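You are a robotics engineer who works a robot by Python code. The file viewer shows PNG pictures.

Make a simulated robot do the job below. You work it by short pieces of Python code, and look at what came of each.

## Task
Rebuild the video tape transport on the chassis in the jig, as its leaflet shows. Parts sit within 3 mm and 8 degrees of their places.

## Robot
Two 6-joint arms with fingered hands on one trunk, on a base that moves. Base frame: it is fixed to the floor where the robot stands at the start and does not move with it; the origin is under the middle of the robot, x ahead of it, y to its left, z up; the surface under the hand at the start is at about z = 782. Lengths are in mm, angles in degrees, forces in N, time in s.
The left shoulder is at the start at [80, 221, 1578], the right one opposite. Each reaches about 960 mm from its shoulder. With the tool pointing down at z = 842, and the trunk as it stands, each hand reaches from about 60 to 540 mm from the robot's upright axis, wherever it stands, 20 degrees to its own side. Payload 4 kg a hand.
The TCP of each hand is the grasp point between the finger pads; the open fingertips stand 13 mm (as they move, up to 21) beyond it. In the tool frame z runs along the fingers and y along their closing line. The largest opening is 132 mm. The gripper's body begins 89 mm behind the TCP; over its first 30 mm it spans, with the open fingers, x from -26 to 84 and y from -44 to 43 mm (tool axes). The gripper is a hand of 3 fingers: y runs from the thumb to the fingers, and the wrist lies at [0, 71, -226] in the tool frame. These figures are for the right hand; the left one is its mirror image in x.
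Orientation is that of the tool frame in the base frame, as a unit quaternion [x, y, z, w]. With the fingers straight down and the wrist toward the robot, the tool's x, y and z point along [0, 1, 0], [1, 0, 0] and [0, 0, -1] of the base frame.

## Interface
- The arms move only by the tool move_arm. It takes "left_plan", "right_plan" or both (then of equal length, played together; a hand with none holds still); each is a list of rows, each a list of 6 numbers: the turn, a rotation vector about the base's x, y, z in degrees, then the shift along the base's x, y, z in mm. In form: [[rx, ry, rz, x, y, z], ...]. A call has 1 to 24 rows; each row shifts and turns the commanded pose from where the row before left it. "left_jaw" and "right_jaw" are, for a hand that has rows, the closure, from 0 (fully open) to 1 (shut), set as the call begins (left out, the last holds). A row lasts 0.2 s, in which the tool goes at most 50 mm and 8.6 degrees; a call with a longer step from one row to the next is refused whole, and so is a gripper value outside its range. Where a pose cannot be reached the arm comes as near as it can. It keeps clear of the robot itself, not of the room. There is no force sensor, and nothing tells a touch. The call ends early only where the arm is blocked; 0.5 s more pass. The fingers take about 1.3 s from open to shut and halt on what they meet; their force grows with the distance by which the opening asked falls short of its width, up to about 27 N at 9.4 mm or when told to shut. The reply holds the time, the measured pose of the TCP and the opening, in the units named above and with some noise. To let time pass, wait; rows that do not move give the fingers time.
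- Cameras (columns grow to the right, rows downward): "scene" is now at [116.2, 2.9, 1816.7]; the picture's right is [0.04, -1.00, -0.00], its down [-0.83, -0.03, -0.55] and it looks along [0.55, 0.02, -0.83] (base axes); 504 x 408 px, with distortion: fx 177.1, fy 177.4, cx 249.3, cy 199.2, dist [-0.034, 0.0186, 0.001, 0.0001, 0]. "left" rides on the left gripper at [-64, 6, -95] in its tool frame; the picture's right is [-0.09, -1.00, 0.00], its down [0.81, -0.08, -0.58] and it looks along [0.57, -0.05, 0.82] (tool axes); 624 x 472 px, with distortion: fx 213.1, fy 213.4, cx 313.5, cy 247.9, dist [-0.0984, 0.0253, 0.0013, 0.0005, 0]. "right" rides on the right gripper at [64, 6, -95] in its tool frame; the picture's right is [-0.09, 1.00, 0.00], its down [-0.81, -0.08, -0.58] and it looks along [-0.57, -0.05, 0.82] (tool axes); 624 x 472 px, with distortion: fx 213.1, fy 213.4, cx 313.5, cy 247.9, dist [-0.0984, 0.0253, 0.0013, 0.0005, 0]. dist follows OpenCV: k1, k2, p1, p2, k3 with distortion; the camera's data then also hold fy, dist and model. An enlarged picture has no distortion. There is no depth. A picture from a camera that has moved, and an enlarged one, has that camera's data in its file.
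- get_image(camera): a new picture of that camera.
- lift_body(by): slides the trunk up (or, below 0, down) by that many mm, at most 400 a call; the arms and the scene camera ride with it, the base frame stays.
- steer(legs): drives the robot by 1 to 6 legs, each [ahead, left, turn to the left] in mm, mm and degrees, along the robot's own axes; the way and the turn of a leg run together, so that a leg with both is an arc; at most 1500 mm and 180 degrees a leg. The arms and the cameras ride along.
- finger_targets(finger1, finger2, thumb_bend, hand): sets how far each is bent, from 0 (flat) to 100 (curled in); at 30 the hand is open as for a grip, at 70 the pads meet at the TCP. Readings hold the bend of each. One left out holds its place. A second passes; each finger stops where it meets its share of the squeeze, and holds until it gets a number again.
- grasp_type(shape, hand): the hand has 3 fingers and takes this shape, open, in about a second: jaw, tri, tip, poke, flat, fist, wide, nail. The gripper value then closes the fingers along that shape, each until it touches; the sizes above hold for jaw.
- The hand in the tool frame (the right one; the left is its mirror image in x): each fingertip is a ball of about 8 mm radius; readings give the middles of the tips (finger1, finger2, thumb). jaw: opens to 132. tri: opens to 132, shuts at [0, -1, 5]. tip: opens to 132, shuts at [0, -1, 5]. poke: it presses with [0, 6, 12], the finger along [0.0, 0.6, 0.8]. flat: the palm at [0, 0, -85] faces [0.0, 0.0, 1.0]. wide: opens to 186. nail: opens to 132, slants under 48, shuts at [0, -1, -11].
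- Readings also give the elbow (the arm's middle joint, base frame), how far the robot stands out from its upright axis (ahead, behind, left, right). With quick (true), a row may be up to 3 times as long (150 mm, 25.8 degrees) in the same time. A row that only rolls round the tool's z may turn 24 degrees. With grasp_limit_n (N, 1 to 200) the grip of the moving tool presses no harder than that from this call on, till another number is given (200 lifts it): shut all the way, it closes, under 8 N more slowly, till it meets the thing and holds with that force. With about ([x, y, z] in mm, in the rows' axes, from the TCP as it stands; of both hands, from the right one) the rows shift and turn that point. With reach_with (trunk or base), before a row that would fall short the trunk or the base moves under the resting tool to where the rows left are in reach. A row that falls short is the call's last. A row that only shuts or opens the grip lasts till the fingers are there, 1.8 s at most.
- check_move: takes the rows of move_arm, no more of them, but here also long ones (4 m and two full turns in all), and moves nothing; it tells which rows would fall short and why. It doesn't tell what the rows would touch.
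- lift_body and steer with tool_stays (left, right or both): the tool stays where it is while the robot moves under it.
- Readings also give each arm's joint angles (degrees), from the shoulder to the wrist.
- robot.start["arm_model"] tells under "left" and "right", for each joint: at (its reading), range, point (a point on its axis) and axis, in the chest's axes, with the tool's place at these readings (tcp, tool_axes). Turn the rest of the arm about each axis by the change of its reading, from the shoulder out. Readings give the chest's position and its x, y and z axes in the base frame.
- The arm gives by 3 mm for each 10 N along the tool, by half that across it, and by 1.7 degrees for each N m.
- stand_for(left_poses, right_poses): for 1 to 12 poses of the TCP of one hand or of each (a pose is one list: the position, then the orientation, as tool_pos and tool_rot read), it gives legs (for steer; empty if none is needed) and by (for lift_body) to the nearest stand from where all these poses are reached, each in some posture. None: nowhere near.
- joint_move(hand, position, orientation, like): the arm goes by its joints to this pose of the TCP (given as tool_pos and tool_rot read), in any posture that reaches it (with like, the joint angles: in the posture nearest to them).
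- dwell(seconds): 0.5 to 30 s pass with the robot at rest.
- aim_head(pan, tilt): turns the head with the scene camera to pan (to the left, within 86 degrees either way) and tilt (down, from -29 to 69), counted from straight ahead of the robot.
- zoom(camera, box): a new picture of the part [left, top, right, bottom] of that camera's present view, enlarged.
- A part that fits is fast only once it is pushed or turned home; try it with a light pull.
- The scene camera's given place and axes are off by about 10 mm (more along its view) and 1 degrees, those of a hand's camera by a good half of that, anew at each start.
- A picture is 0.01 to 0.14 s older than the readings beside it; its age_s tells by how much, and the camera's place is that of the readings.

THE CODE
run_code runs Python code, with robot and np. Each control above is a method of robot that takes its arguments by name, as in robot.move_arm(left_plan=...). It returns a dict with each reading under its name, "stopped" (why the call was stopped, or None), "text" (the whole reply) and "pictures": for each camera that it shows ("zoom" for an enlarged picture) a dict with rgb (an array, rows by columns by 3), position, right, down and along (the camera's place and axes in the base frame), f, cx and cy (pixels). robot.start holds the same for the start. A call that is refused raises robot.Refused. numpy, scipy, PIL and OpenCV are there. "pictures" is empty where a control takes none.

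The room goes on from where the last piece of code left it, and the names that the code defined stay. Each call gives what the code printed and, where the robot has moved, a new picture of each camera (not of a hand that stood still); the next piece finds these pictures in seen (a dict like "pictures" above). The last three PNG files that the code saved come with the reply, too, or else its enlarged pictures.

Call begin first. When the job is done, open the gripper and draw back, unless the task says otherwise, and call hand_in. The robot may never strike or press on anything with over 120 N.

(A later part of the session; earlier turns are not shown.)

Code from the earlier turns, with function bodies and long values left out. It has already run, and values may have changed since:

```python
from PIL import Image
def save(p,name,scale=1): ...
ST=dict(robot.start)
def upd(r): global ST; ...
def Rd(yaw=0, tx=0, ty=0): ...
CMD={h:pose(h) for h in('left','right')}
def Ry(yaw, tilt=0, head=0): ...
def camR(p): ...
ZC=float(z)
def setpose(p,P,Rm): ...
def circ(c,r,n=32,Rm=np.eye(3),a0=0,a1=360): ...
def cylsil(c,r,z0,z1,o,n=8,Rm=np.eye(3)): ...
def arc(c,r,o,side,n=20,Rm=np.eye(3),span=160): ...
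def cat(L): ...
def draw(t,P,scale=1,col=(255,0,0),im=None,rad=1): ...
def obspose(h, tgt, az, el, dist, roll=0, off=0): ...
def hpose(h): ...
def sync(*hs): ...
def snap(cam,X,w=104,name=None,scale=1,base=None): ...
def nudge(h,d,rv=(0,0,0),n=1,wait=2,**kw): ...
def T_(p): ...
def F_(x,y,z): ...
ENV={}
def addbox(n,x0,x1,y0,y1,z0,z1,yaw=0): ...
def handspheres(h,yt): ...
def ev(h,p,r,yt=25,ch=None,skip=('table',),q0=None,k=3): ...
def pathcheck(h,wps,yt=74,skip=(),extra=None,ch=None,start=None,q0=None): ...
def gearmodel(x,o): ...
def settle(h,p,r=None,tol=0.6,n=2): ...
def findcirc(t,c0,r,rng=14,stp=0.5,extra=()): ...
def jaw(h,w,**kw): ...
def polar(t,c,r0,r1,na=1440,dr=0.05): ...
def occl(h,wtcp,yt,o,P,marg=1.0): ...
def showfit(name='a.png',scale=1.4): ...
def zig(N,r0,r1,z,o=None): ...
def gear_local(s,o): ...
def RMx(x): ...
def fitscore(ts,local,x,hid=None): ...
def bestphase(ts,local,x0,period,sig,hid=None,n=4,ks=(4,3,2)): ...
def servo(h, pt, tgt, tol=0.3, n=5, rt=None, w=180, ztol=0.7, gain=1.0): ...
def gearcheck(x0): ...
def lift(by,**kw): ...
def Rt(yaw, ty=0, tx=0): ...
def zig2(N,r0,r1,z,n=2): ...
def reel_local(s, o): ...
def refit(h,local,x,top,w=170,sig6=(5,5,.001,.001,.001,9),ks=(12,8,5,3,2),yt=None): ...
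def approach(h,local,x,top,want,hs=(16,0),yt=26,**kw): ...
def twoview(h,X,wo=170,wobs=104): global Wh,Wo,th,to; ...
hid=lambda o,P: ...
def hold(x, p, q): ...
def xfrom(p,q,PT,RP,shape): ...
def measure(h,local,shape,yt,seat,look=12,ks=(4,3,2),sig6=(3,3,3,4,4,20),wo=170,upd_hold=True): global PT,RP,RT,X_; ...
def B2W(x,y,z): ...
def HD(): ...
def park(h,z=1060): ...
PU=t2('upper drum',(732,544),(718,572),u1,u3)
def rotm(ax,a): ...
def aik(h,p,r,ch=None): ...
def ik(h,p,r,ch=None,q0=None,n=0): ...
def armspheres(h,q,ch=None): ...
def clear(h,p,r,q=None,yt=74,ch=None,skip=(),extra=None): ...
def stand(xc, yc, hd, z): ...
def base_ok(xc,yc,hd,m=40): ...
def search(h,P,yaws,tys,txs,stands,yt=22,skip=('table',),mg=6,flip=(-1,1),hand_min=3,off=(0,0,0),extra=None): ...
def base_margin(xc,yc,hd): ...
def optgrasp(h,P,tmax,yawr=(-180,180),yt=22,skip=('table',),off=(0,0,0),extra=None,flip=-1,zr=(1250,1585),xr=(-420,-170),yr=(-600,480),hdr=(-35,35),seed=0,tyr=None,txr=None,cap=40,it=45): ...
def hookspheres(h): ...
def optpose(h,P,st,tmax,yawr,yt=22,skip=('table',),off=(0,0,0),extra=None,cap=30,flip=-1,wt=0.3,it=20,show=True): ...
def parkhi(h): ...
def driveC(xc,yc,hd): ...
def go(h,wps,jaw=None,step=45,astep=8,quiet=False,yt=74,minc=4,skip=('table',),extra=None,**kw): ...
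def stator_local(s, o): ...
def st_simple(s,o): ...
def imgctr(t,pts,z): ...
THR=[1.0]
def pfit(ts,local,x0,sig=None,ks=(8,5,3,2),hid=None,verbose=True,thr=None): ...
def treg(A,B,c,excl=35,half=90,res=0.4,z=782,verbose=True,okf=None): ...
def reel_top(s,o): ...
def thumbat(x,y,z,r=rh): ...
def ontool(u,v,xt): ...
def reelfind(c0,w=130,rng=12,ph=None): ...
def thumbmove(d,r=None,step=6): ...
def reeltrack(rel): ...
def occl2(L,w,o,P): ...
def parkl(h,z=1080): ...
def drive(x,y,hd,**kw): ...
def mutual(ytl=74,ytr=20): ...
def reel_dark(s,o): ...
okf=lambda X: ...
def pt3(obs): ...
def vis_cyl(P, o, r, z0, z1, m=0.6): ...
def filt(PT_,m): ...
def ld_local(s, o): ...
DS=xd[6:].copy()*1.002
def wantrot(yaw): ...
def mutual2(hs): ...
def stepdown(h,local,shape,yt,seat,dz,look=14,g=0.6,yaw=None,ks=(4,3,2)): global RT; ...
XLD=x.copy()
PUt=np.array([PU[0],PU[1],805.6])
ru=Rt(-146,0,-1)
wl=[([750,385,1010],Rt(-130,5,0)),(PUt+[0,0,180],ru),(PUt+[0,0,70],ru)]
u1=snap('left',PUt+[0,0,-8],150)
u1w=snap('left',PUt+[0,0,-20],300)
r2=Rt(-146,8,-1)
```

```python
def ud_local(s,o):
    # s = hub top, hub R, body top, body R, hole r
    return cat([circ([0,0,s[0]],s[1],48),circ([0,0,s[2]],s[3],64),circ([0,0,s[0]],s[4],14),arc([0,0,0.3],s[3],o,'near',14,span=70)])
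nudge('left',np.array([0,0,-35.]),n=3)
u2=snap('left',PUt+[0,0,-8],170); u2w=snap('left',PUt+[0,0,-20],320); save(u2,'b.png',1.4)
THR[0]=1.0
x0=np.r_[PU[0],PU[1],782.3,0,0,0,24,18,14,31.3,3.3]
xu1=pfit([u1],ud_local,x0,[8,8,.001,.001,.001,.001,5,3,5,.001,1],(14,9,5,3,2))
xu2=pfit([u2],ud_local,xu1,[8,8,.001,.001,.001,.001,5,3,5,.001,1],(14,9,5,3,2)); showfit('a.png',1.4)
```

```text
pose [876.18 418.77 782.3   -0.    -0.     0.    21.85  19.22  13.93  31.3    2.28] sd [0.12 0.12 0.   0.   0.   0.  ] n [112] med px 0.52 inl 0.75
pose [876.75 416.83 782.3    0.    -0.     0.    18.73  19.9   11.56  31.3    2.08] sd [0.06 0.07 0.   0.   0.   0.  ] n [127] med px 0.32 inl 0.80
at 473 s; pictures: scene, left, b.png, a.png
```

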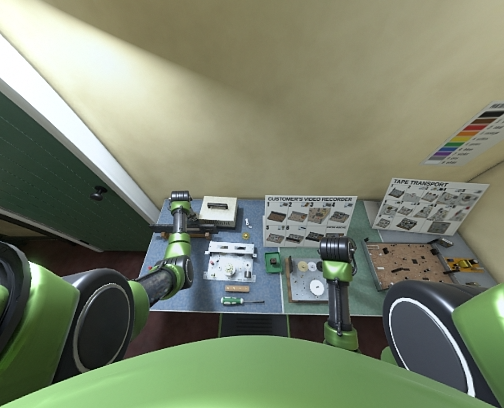

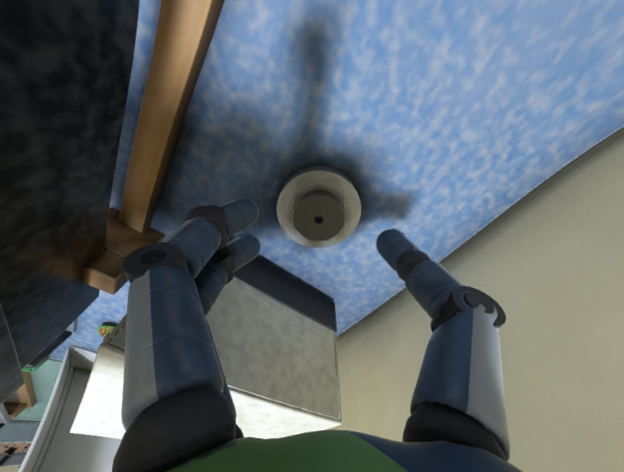

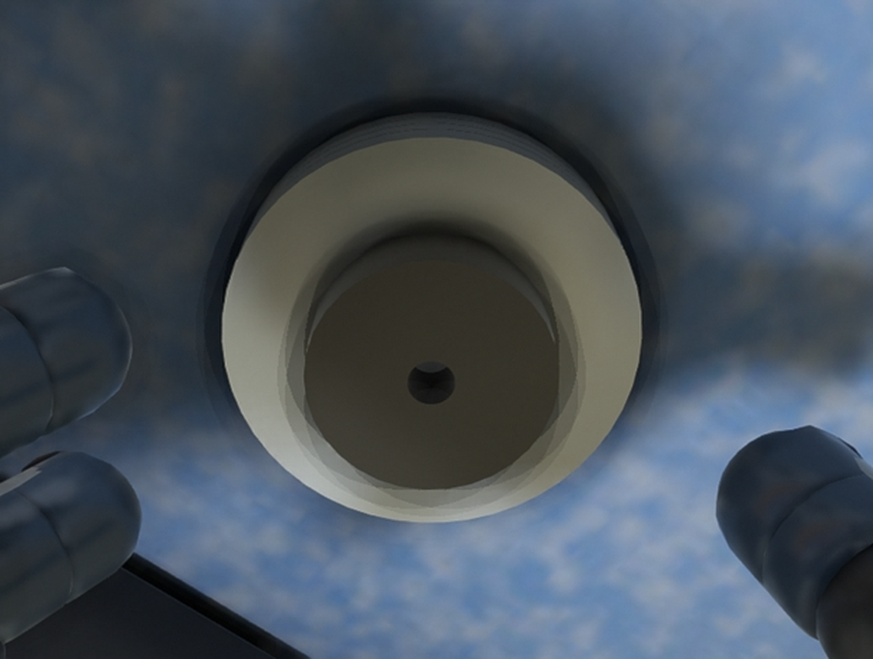

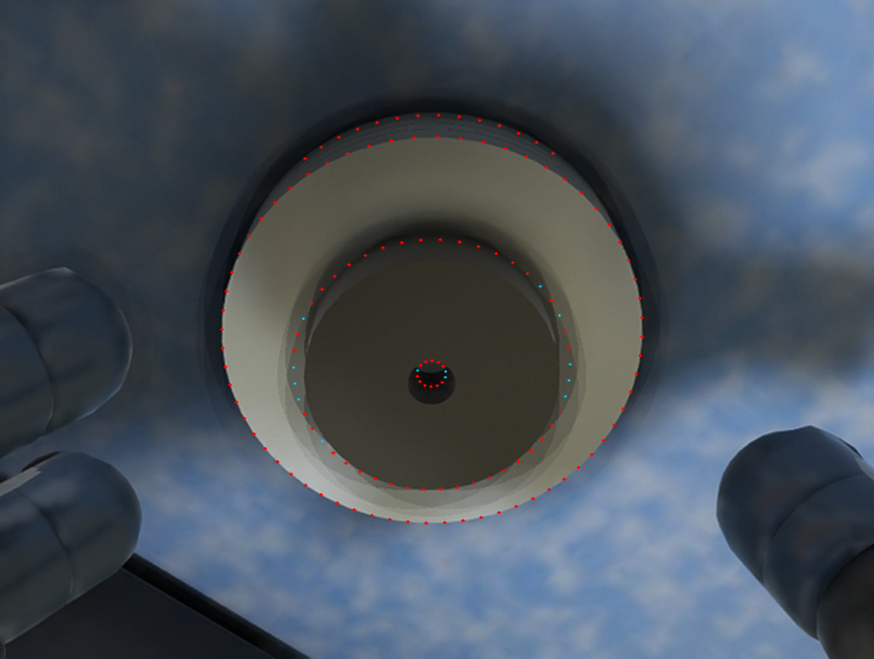

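```python
x0=xu2.copy(); x0[6:]=[22.3,17.8,12,31.3,3.3]
xu2=pfit([u2],ud_local,x0,[8,8,.001,.001,.001,.001,5,3,5,.001,1],(4,3,2,2)); showfit('a.png',1.4)
okf=lambda X:T_(X)[0]>215 and T_(X)[1]>625
u1r=treg(u2w,u1w,xu2[:3],excl=45,half=120,okf=okf)
if u1r is not None:
    u1c=setpose(u1,u1r['position'],camR(u1r)@camR(u1w).T@camR(u1))
    xu=pfit([u2,u1c],ud_local,xu2,[8,8,2,.001,.001,.001,5,3,5,2,1],(4,3,2,2)); showfit('a.png',1.2)
```

```text
pose [876.75 416.84 782.3    0.     0.     0.    21.69  18.1   11.56  31.3    3.36] sd [0.06 0.07 0.   0.   0.   0.  ] n [136] med px 0.13 inl 0.90
treg 169 [ 0.07 -1.33 -1.59  0.01 -0.03 -0.1 ] med 0.033
pose [876.42 417.21 781.96   0.     0.     0.    23.    17.96  12.99  31.03   3.34] sd [0.12 0.13 0.5  0.   0.   0.  ] n [136, 139] med px 0.11 inl 0.99
at 473 s; pictures: a.png
```

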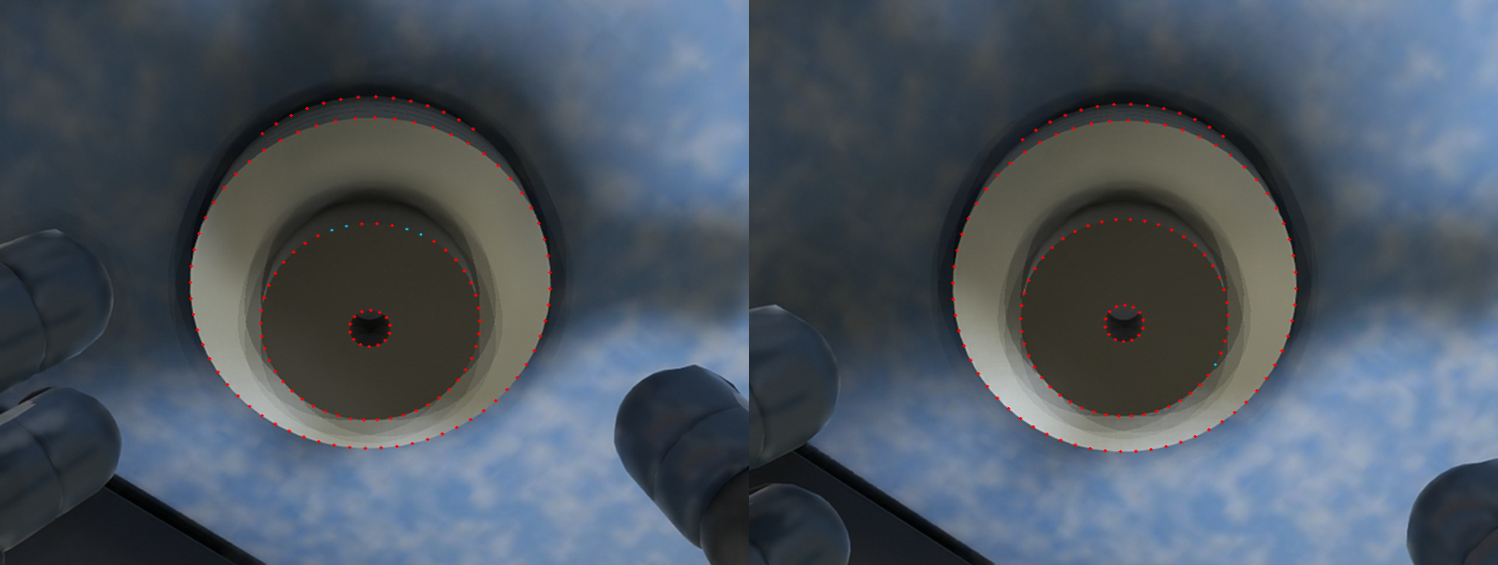

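```python
US=np.array([23.0,18.05,13.0,31.15,3.35]); xu[6:]=US
xu=pfit([u2],ud_local,xu,[8,8,3,.001,.001,.001]+[.001]*5,(4,3,2,2)); print(T_(xu[:3]))
print(T_(ENV['box'][0]),ENV['box'][2])
t=snap('left',F_(280,580,790),330)
pts=np.array([F_(x,579,z) for x in np.linspace(202,361,20) for z in (782,896)]+[F_(x,579,z) for x in(202,361) for z in np.linspace(782,896,15)])
Image.fromarray(draw(t,pts,1.4)).save('a.png')
for yaw in(-146,-152,-156):
    for yt in(38,44,47):
        print(yaw,yt,ev('left',xu[:3]+[0,0,15.2],Rd(yaw),yt,skip=('table','udrum')))
```

```text
pose [876.58 417.03 781.44   0.     0.     0.    23.    18.05  13.    31.15   3.35] sd [0.04 0.04 0.11 0.   0.   0.  ] n [136] med px 0.11 inl 0.99
[281.66 642.6  781.44]
[282.5 480.  839. ] [79.5 99.  57. ]
-146 38 ([13, 18, 0, 59, -17, -39, -154], [(15.7, 'box', 'finger'), (40.8, 'panel', 'finger'), (53.8, 'handle', 'palm')])
-146 44 ([13, 18, 0, 59, -17, -39, -154], [(14.4, 'box', 'finger'), (38.7, 'panel', 'finger'), (53.8, 'handle', 'palm')])
-146 47 ([13, 18, 0, 59, -17, -39, -154], [(13.9, 'box', 'finger'), (37.8, 'panel', 'finger'), (53.8, 'handle', 'palm')])
-152 38 ([14, 18, 0, 59, -10, -38, -164], [(20.0, 'box', 'finger'), (39.4, 'panel', 'finger'), (54.8, 'handle', 'palm')])
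-152 44 ([14, 18, 0, 59, -10, -38, -164], [(19.0, 'box', 'finger'), (37.2, 'panel', 'finger'), (54.8, 'handle', 'palm')])
-152 47 ([14, 18, 0, 59, -10, -38, -164], [(18.6, 'box', 'finger'), (36.2, 'panel', 'finger'), (54.8, 'handle', 'palm')])
-156 38 ([15, 18, 0, 60, -6, -37, -171], [(21.6, 'box', 'palm'), (38.8, 'panel', 'finger'), (55.5, 'handle', 'palm')])
-156 44 ([15, 18, 0, 60, -6, -37, -171], [(21.6, 'box', 'palm'), (36.5, 'panel', 'finger'), (55.5, 'handle', 'palm')])
-156 47 ([15, 18, 0, 60, -6, -37, -171], [(21.6, 'box', 'palm'), (35.5, 'panel', 'finger'), (55.5, 'handle', 'palm')])
at 473 s; pictures: a.png
```

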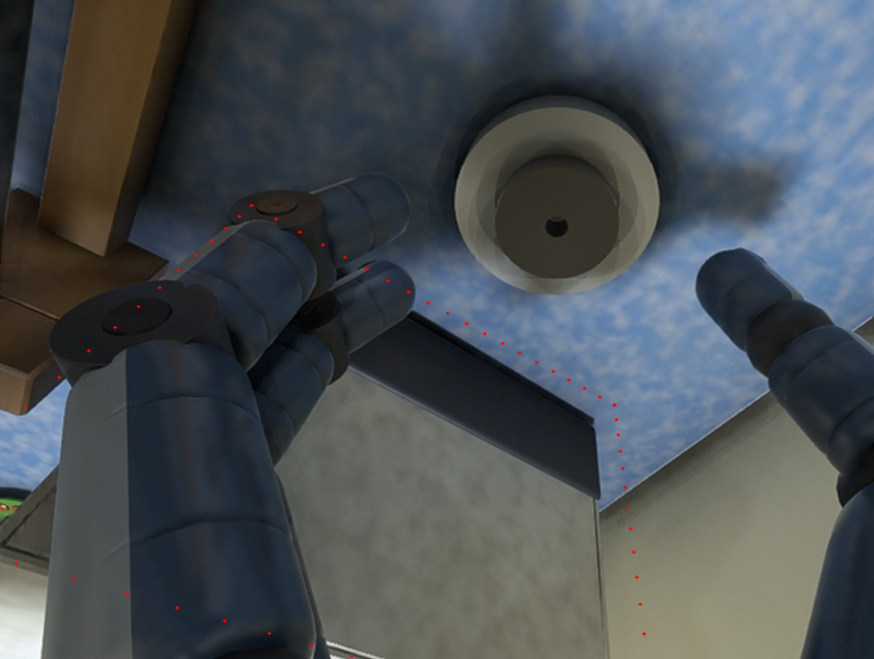

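```python
sync('left'); p,q=CMD['left']
ru=Rd(-148)
go('left',[([xu[0],xu[1],832],ru)],yt=44,skip=('table','udrum'))
jaw('left',77)
xu,p,q,pt=approach('left',ud_local,xu,13,[0,-0.7,2.0],hs=(18,6),yt=47,sig6=(5,5,2,.001,.001,.001),w=190,ks=(8,5,3,2)); showfit('a.png',1.3); print(xu[:3],q.as_rotvec(degrees=True),(ru*q.inv()).as_rotvec(degrees=True))
```

```text
left at [875.72 418.61 832.58] err [-0.86  1.58  0.58] [-0.39 -0.19 -0.21] w 67.9 q [14, 15, 0, 69, -12, -46, -161] t 473.7
   clearance (15.9, 'box', 'finger')
ask 77 w 76.0 [[-12.0, 45.8, 5.0], [12.3, 46.1, 4.5], [0.1, -48.0, 3.8]]
pose [876.34 418.35 782.24   0.     0.     0.    23.    18.05  13.    31.15   3.35] sd [0.04 0.05 0.12 0.   0.   0.  ] n [138] med px 0.11 inl 0.99
 top in tool [ 0.4  -0.48 37.38]
pose [876.37 418.45 782.73   0.     0.     0.    23.    18.05  13.    31.15   3.35] sd [0.04 0.04 0.1  0.   0.   0.  ] n [138] med px 0.13 inl 0.99
 top in tool [-0.88 -0.31 21.26]
pose [875.61 418.23 783.86   0.     0.     0.    23.    18.05  13.    31.15   3.35] sd [0.04 0.04 0.08 0.   0.   0.  ] n [138] med px 0.16 inl 0.97
 top in tool [ 0.58 -0.88  6.45]
[875.61 418.23 783.86] [157.11 -87.29   0.29] [0.32 0.03 0.11]
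at 476 s; pictures: scene, left, a.png
```

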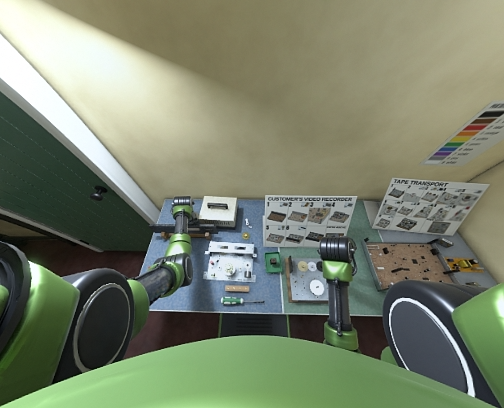

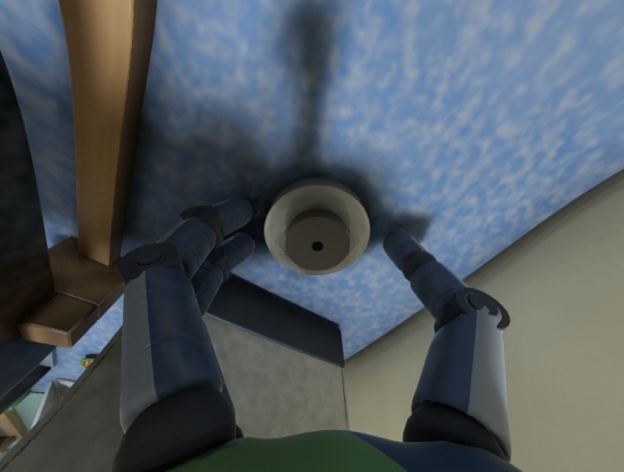

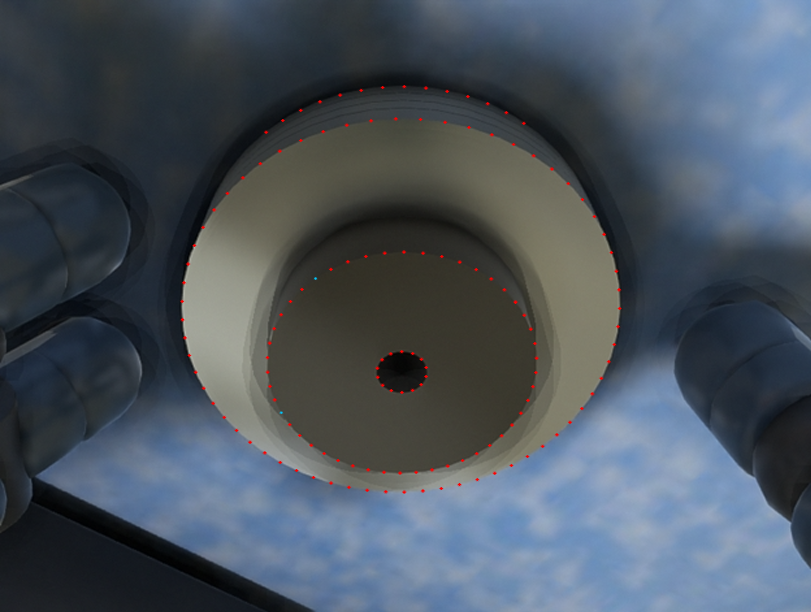

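```python
kw=dict(sig6=(3,3,2,.001,.001,.001),w=190,ks=(6,4,3,2))
nudge('left',np.array([0,0,-4.2]))
xu,p,q,pt=refit('left',ud_local,xu,13,yt=47,**kw)
jaw('left',67,grasp_limit_n=14)
xu,p,q,pt=refit('left',ud_local,xu,13,yt=42,**kw); showfit('a.png',1.3)
```

```text
pose [876.5  417.2  782.6    0.     0.     0.    23.    18.05  13.    31.15   3.35] sd [0.04 0.04 0.08 0.   0.   0.  ] n [137] med px 0.14 inl 0.98
 top in tool [ 0.75 -0.88  2.28]
ask 67 w 66.4 [[-12.3, 41.1, 4.7], [11.1, 41.6, 5.1], [-0.4, -43.1, 4.1]]
pose [876.57 417.28 782.67   0.     0.     0.    23.    18.05  13.    31.15   3.35] sd [0.04 0.04 0.08 0.   0.   0.  ] n [137] med px 0.16 inl 0.98
 top in tool [ 0.82 -1.13  2.11]
at 478 s; pictures: scene, left, a.png
```

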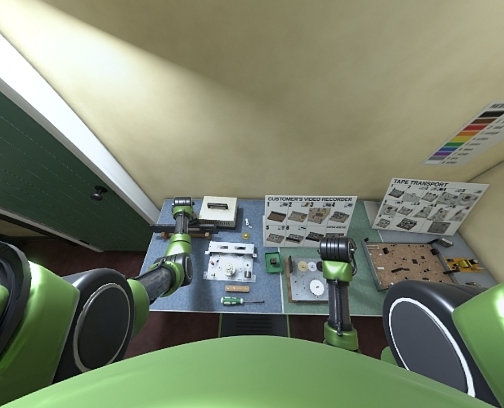

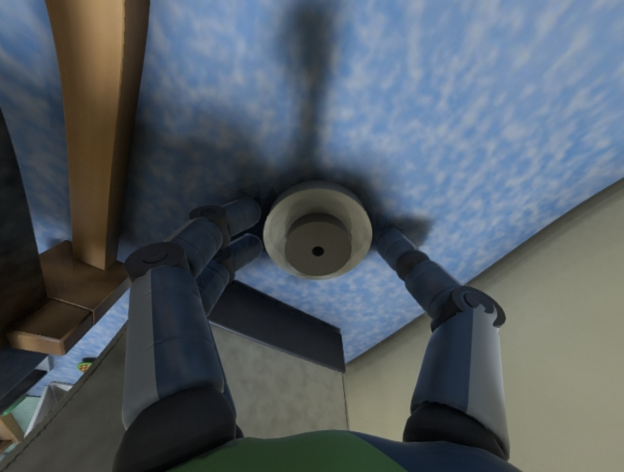

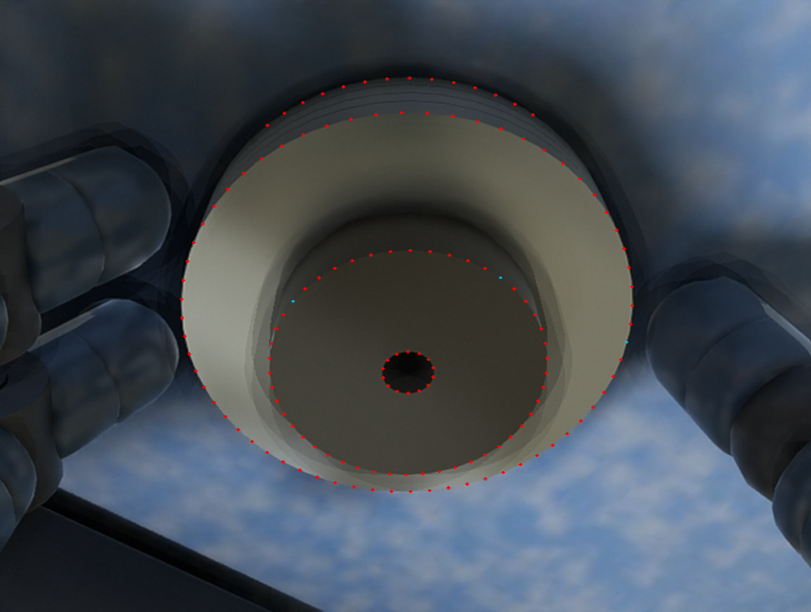

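```python
kw=dict(sig6=(3,3,2,3,3,.001),w=190,ks=(6,4,3,2))
jaw('left',60)
xu,p,q,pt=refit('left',ud_local,xu,13,yt=39,**kw)
jaw('left',54,grasp_limit_n=15)
xu,p,q,pt=refit('left',ud_local,xu,13,yt=38,**kw); PT,RP=hold(xu,p,q)
nudge('left',np.array([0,0,8.]),n=3)
def reh(h,local,shape,top,yt,**kw):
    global PT,RP
    p,q=hpose(h); x0=xfrom(p,q,PT,RP,shape); x,p,q,pt=refit(h,local,x0,top,yt=yt,**kw); PT,RP=hold(x,p,q); print('  t',ST['time_s'],'w',ST[h+'_gripper_width']); return x
xu=reh('left',ud_local,US,13,38,**kw)
upd(robot.dwell(seconds=3))
xu=reh('left',ud_local,US,13,38,**kw); showfit('a.png',1.3)
```

```text
ask 60 w 60.2 [[-11.9, 37.6, 4.9], [11.6, 38.2, 5.2], [-0.1, -39.6, 3.7]]
pose [876.48 417.25 782.71   0.17   0.02   0.    23.    18.05  13.    31.15   3.35] sd [0.05 0.06 0.08 0.13 0.13 0.  ] n [135] med px 0.11 inl 0.97
 top in tool [ 0.74 -1.07  2.18]
ask 54 w 56.0 [[-12.0, 35.0, 4.8], [12.3, 36.7, 4.8], [-0.6, -36.3, 5.1]]
pose [876.51 417.18 782.77   0.1    0.11   0.    23.    18.05  13.    31.15   3.35] sd [0.06 0.06 0.09 0.13 0.14 0.  ] n [132] med px 0.13 inl 0.98
 top in tool [ 0.9  -1.04  1.71]
pose [877.42 418.26 791.03  -0.53  -0.16   0.07  23.    18.05  13.    31.15   3.35] sd [0.06 0.07 0.09 0.14 0.14 0.  ] n [131] med px 0.16 inl 0.98
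 top in tool [ 0.88 -0.95  2.01]
  t 481.8 w 55.5
pose [877.46 418.46 791.25  -0.1    0.09   0.07  23.    18.05  13.    31.15   3.35] sd [0.07 0.07 0.1  0.13 0.14 0.  ] n [132] med px 0.14 inl 0.98
 top in tool [ 0.93 -1.01  1.79]
  t 484.8 w 55.8
at 485 s; pictures: scene, left, a.png
```

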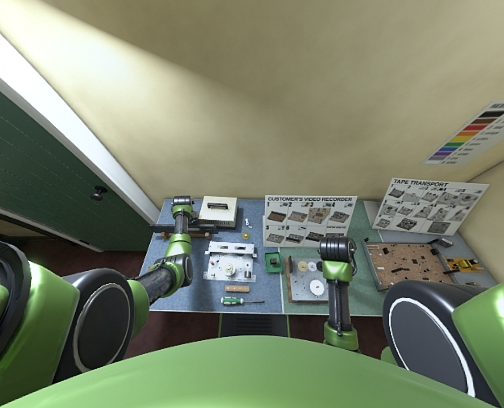

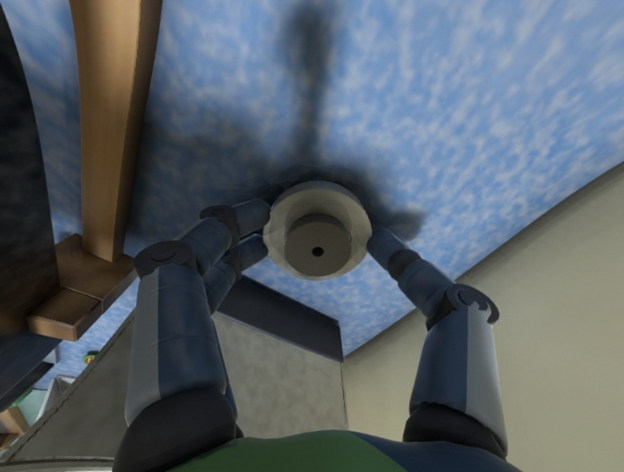

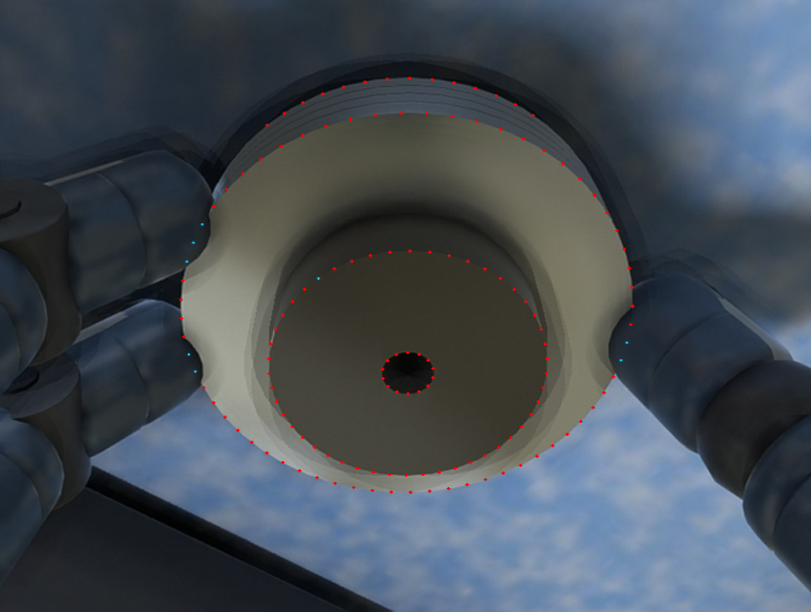

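```python
ENV.pop('udrum',None)
sync('left'); p,q=CMD['left']
ex=np.array([[x_,y_,8,12.] for x_,y_ in [(20*np.cos(a),20*np.sin(a)) for a in np.linspace(0,2*np.pi,9)[:-1]]])
go('left',[(p+[0,0,100],None),([p[0],p[1],985],Rd(-144)),([750,385,990],Rd(-133)),(B2W(360,290,975),Rd(-130))],yt=38,step=30,extra=ex)
xu=reh('left',ud_local,US,13,38,**kw)
lift(1578-ST['chest position'][2])
driveC(-450,-30,0)
xu=reh('left',ud_local,US,13,38,**kw); showfit('a.png',1.2)
```

```text
left at [640.04 324.71 975.91] err [-1.91  0.63  0.91] [ 0.07 -0.38 -0.28] w 55.8 q [4, -22, 0, 132, -26, -79, -141] t 488.8
   clearance (19.2, 'box', 'finger')
pose [641.66 324.81 960.86   0.35  -0.45  17.93  23.    18.05  13.    31.15   3.35] sd [0.08 0.06 0.1  0.14 0.14 0.  ] n [131] med px 0.15 inl 0.99
 top in tool [ 1.14 -0.99  2.07]
  t 488.8 w 55.8
chest [302.1, 10.0, 1576.7] L [ 641.44  324.6  1071.45] R [ 658.24 -264.1  1083.4 ]
base [186.4, -305.0, 3.9] t 493.1 L [ 529.9    10.37 1070.6 ] R [ 543.95 -579.14 1083.7 ]
pose [ 531.44   10.47 1055.52    0.47   -0.1    17.61   23.     18.05   13.     31.15    3.35] sd [0.07 0.06 0.09 0.14 0.14 0.  ] n [133] med px 0.14 inl 0.97
 top in tool [ 1.15 -0.98  2.08]
  t 493.1 w 55.8
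at 493 s; pictures: scene, right, left, a.png
```

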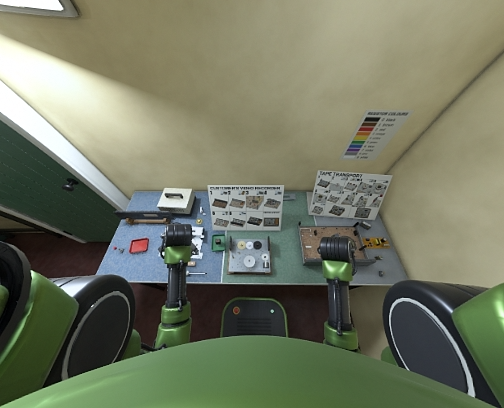

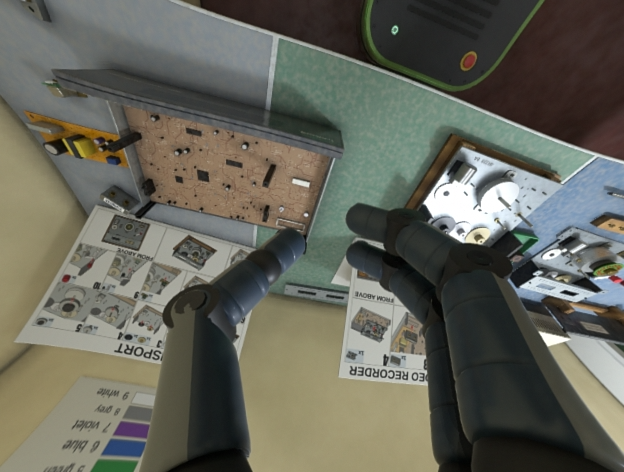

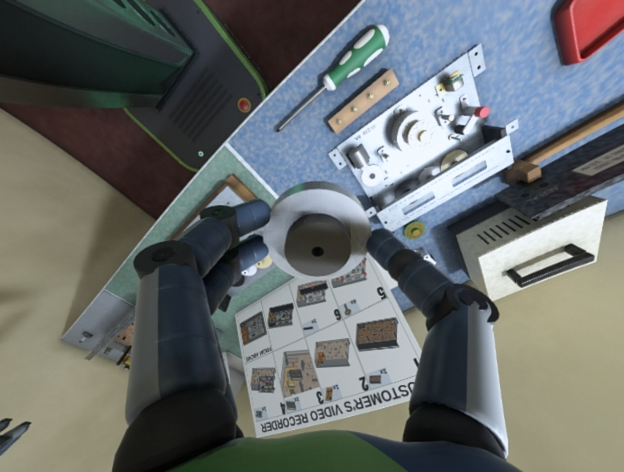

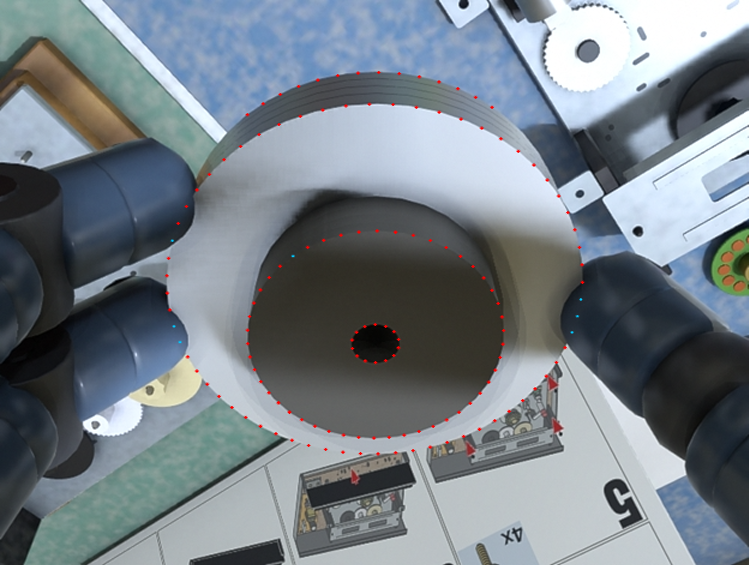

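```python
USEAT=np.array([XLD[0],XLD[1],ZC+DS[0]]); print(USEAT)
RT=Rd(-105)
pt=USEAT+[0,0,48]-RT.apply(PT)
print(ev('left',pt-[0,0,48],RT,44,skip=('table','ldrum','shaft')))
go('left',[([540,-120,1020],RT),(pt+[0,0,50],RT),(pt,RT)],yt=38,step=35,extra=ex)
po,ro=obspose('right',USEAT+[0,0,22],46,18,300,10)
wpr=[([470,-470,1000],Ry(120,25,30)),(po,ro)]
print(pathcheck('right',wpr,50,('table',)),mutual2([('left',pt,RT,44),('right',po,ro,50)]),mutual2([('left',pt-[0,0,48],RT,44),('right',po,ro,50)]))
go('right',wpr,yt=50,jaw=1-80/132)
x=measure('left',ud_local,US,38,USEAT,look=5,ks=(6,4,3,2),sig6=(3,3,3,4,4,.001)); showfit('a.png',1.3)
```

```text
[ 545.27 -250.05  835.75]
([-45, 1, 0, 73, -35, -94, -60], [(9.0, 'pingRF', 'finger'), (10.9, 'pingLB', 'finger'), (14.1, 'motor', 'finger')])
left at [ 543.09 -251.79  899.95] err [-0.82 -1.02  1.12] [ 0.13  0.03 -0.21] w 55.8 q [-45, -2, 0, 86, -36, -102, -65] t 496.7
   clearance (17.1, 'shaft', 'load')
[((118.0, 'vcrfront', 'finger'), 11), ((93.7, 'motor', 'finger'), 21)] 106.21860767751214 99.60814233426463
right at [ 413.85 -376.51  916.18] err [-1.94 -1.95  0.06] [ 0.1   0.2  -0.24] w 80.1 q [-87, -42, 0, 108, -49, -78, -15] t 498.8
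   clearance (93.7, 'motor', 'finger')
marks 10 11
part-seat [-0.01 -1.81 47.31] tilt [ 0.31 -0.12] yaw 43.0 slip [ 0.43 -0.14 -0.47] n [134, 64] score 124 w 55.8
at 499 s; pictures: scene, right, left, a.png
```

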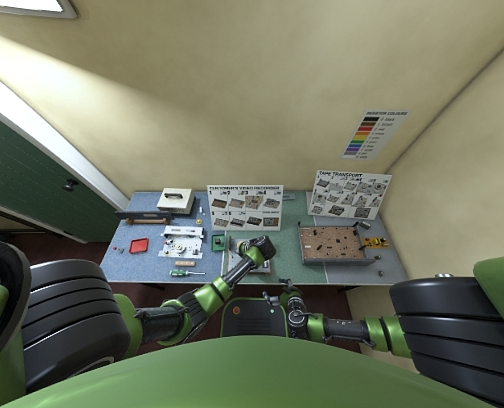

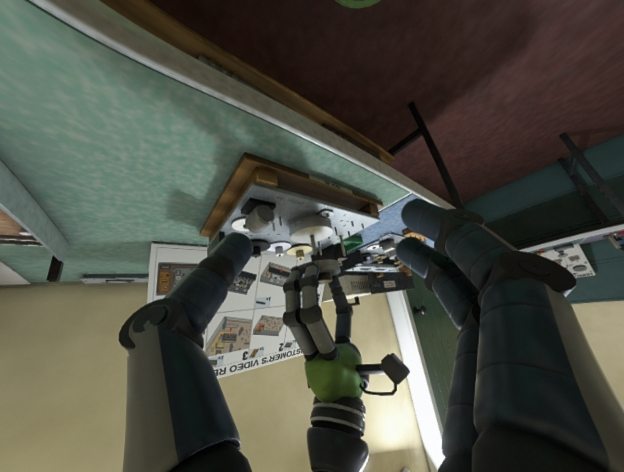

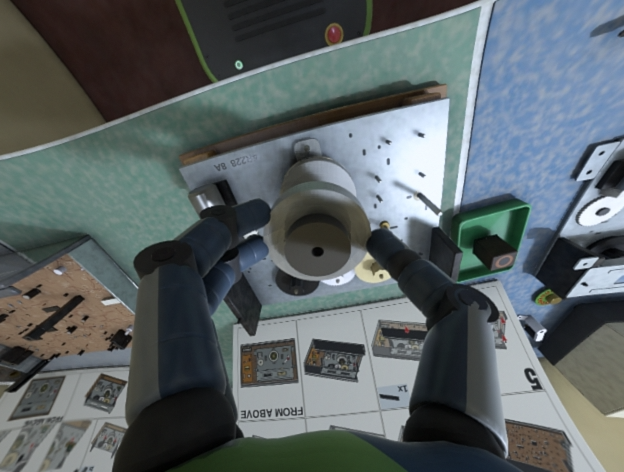

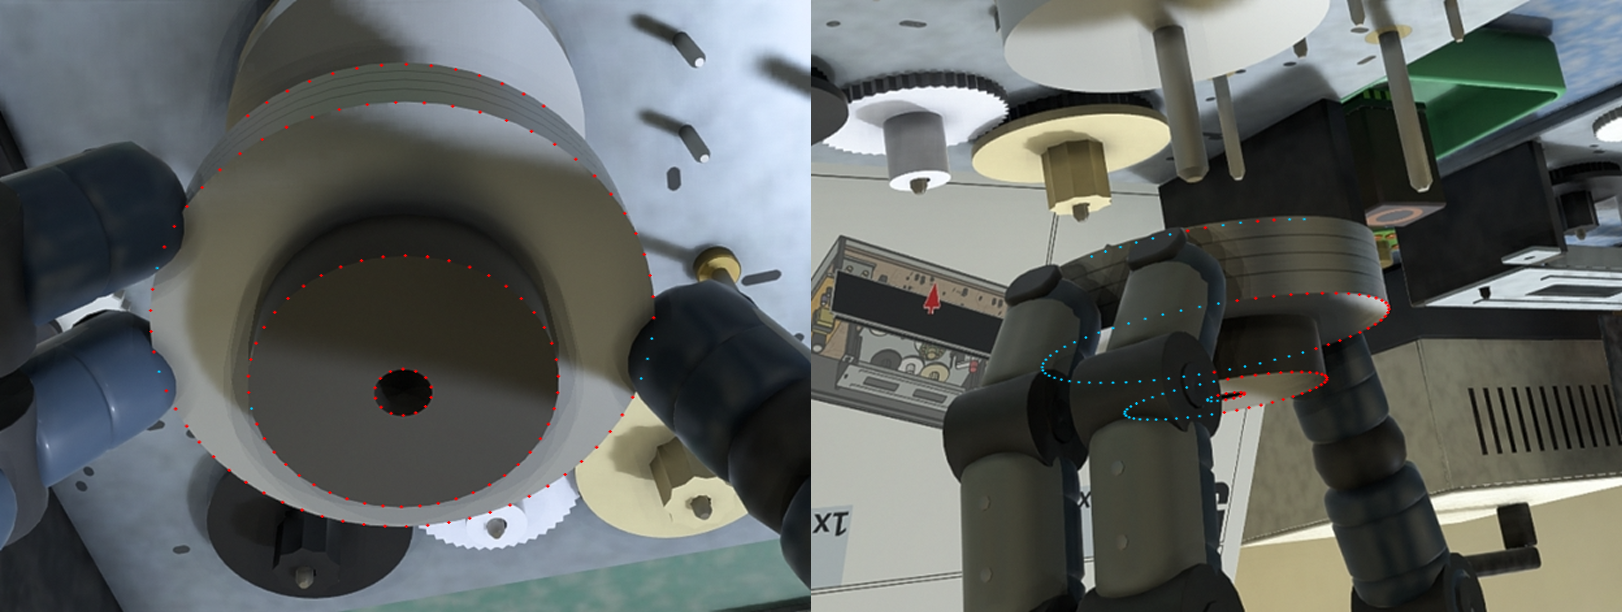

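```python
W_=servo('left',PT,USEAT+[0,0,40],rt=RT,tol=0.6,ztol=1,gain=0.7,n=2)
x=measure('left',ud_local,US,38,USEAT,look=0,sig6=(3,3,3,4,4,.001))
# shaft check in the observer's view
def sh_local(s,o): return cat(cylsil([0,0,0],2.95,22,46,o,10))
xs=pfit([to],sh_local,np.r_[XLD[:6],0],[2,2,.001,.001,.001,.001,.001],(4,3,2)); print('shaft offset',xs[:2]-XLD[:2])
W_=servo('left',PT,USEAT+[0,0,32.5],rt=RT,tol=0.4,ztol=1,gain=0.6,n=4)
x=measure('left',ud_local,US,38,USEAT,look=0,sig6=(3,3,3,4,4,.001)); showfit('a.png',1.3)
```

```text
servo err [ 0.    1.82 -7.33] rot [-0.3   0.11 -0.  ] marks 10
 servo err [ 0.16  0.26 -0.66] rot [-0.29  0.1  -0.01] marks 12
marks 12 12
part-seat [-0.15 -0.23 40.64] tilt [ 0.38 -0.15] yaw 43.1 slip [ 0.02  0.03 -0.01] n [133, 67] score 118 w 55.8
pose [ 545.24 -250.03  815.54    0.02   -0.06    3.62    0.  ] sd [1.34 1.39 0.   0.   0.   0.  ] n [20] med px 0.16 inl 0.90
shaft offset [-0.03  0.02]
 servo err [ 0.15  0.22 -8.14] rot [-0.38  0.15 -0.  ] marks 12
 servo err [ 0.27  0.37 -0.22] rot [ 0.04  0.15 -0.04] marks 12
 servo err [0.43 1.12 0.13] rot [ 0.07  0.15 -0.01] marks 12
 servo err [-0.43  0.75 -0.09] rot [ 0.08  0.15 -0.01] marks 12
 servo err [-0.22 -0.44  0.65] rot [ 0.08  0.13 -0.01] marks 12
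marks 12 11
part-seat [ 0.2   0.45 31.88] tilt [-0.04 -0.11] yaw 43.1 slip [-0.03  0.01  0.03] n [130, 71] score 119 w 55.8
at 503 s; pictures: scene, left, a.png
```

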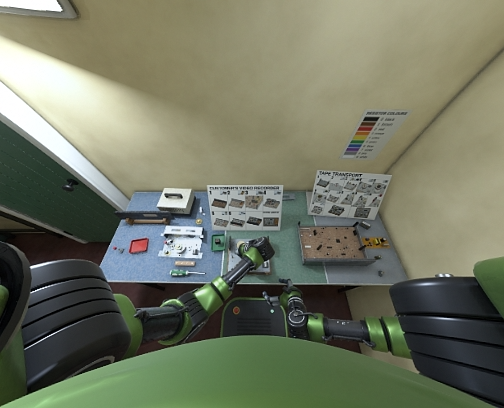

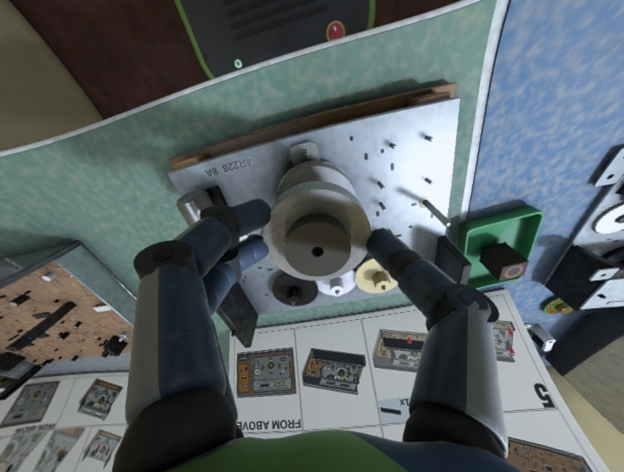

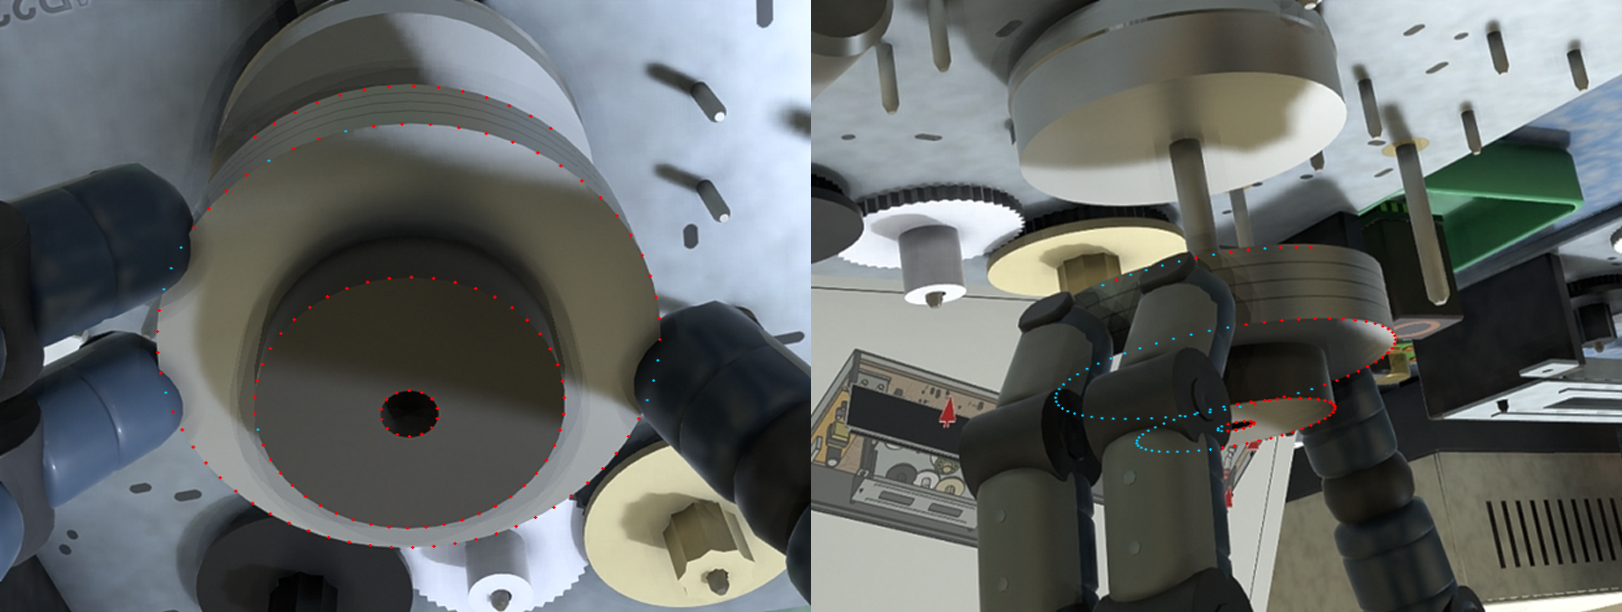

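```python
def stepdown(h,local,shape,yt,seat,dz,look=14,g=0.6,yaw=None,ks=(4,3,2),sig6=None):
    global RT
    x=X_; d=np.r_[(seat[:2]-x[:2])*g,-dz]
    rv=np.zeros(3)
    if yaw is not None:
        e=(yaw-x[5]+180)%360-180
        if abs(e)>0.3: rv[2]=e*g
    nudge(h,d,rv,n=max(1,int(np.ceil(dz/3))))
    return measure(h,local,shape,yt,seat,look=look,ks=ks,sig6=sig6 or (3,3,3,4,4,20 if yaw is not None else .001))
for dz in (5,7,8,8):
    z0=X_[2]; x=stepdown('left',ud_local,US,38,USEAT,dz,look=0)
    if z0-x[2]<dz-1.8 or np.abs(x[3:5]).max()>2: print('check'); break
showfit('a.png',1.3)
```

```text
marks 12 11
part-seat [-0.07  0.44 26.95] tilt [-0.2  -0.47] yaw 43.0 slip [ 0.15 -0.16 -0.03] n [133, 68] score 113 w 55.8
marks 13 11
part-seat [-0.38 -0.67 21.13] tilt [ 0.06 -0.12] yaw 43.1 slip [-0.06  0.18 -0.03] n [131, 72] score 116 w 55.8
marks 13 10
part-seat [ 0.49 -0.18 12.12] tilt [-0.02 -0.16] yaw 43.1 slip [-0.25 -0.09  0.11] n [131, 72] score 129 w 55.8
marks 13 10
part-seat [ 0.35 -0.6   4.26] tilt [-0.03 -0.16] yaw 43.1 slip [ 0.2   0.01 -0.1 ] n [130, 71] score 122 w 55.8
at 507 s; pictures: scene, left, a.png
```

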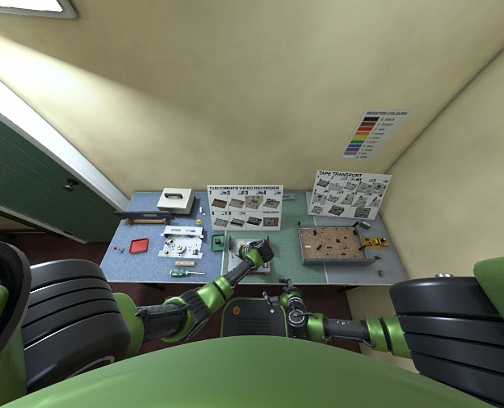

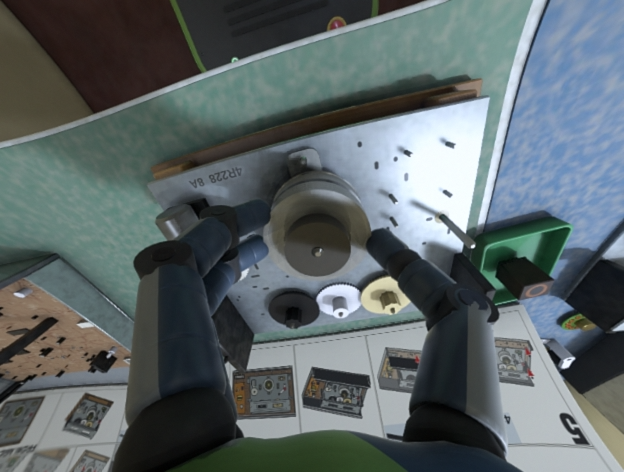

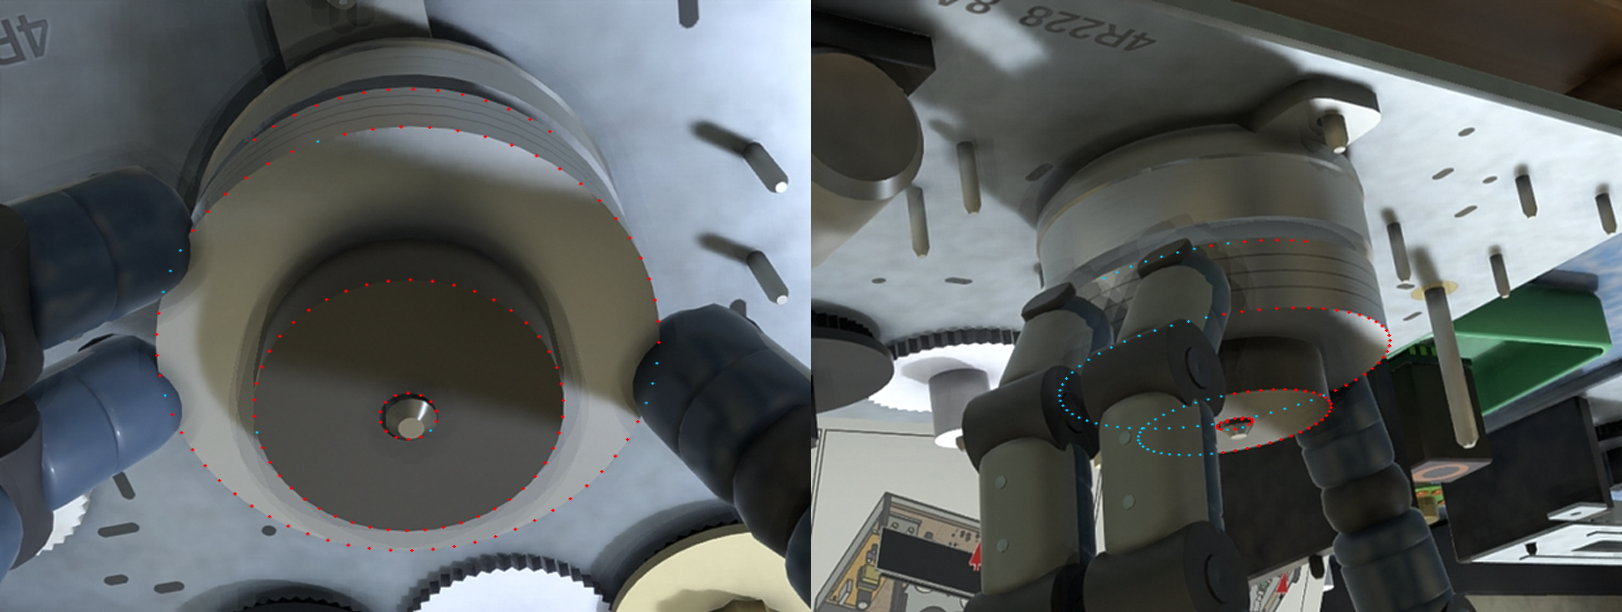

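```python
x=stepdown('left',ud_local,US,38,USEAT,4.3,look=10)
x=stepdown('left',ud_local,US,38,USEAT,2.2,look=10,g=0)
nudge('left',np.array([0,0,1.8]))
jaw('left',63); jaw('left',69)
nudge('left',np.array([0,0,20.]),n=3); nudge('left',np.array([0,0,25.]),n=2)
p,q=twoview('left',USEAT+[0,0,10],170,110)
x=pfit([th,to],ud_local,X_,[3,3,3,4,4,.001]+[.001]*5,(4,3,2),lambda o,P:occl('left',Wh['wtcp'],43,o,P,0),False); print(x[:3]-USEAT,x[3:6]); XUD=x.copy(); showfit('a.png',1.3)
def tip_local(s,o): return cat([circ([0,0,0],1.46,10)]+cylsil([0,0,0],2.95,-5.5,-2,o,5))
xt=pfit([th,to],tip_local,np.r_[XLD[0],XLD[1],ZC+49.9,0,0,0,0],[2,2,2,.001,.001,.001,.001],(4,3,2)); print('tip',xt[:3],xt[2]-ZC,'hub top',XUD[2]+23-ZC)
addbox('udrum',-94.5-32,-94.5+32,-32,32,ZC,ZC+33.2); addbox('uhub',-94.5-18.5,-94.5+18.5,-18.5,18.5,ZC,ZC+43.2)
```

```text
marks 14 10
part-seat [-0.02  0.57  0.19] tilt [-0.01 -0.25] yaw 43.1 slip [0.04 0.01 0.1 ] n [123, 67] score 118 w 55.8
marks 14 10
part-seat [-0.08  0.46  0.21] tilt [ 0.02 -0.15] yaw 43.1 slip [0.01 0.33 0.83] n [121, 65] score 112 w 55.8
ask 63 w 61.6 [[-12.0, 38.4, 4.5], [11.8, 39.9, 5.3], [0.3, -40.5, 4.4]]
ask 69 w 67.9 [[-12.0, 42.9, 5.4], [12.0, 42.6, 4.2], [0.5, -43.1, 3.8]]
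marks 16 11
[0.45 0.46 0.09] [ 0.23 -0.2  43.1 ]
pose [ 545.44 -249.93  865.38    0.      0.      0.      0.  ] sd [0.09 0.06 0.11 0.   0.   0.  ] n [19, 20] med px 0.14 inl 0.97
tip [ 545.44 -249.93  865.38] 49.76407040219908 hub top 43.21487291477706
at 513 s; pictures: scene, left, a.png
```

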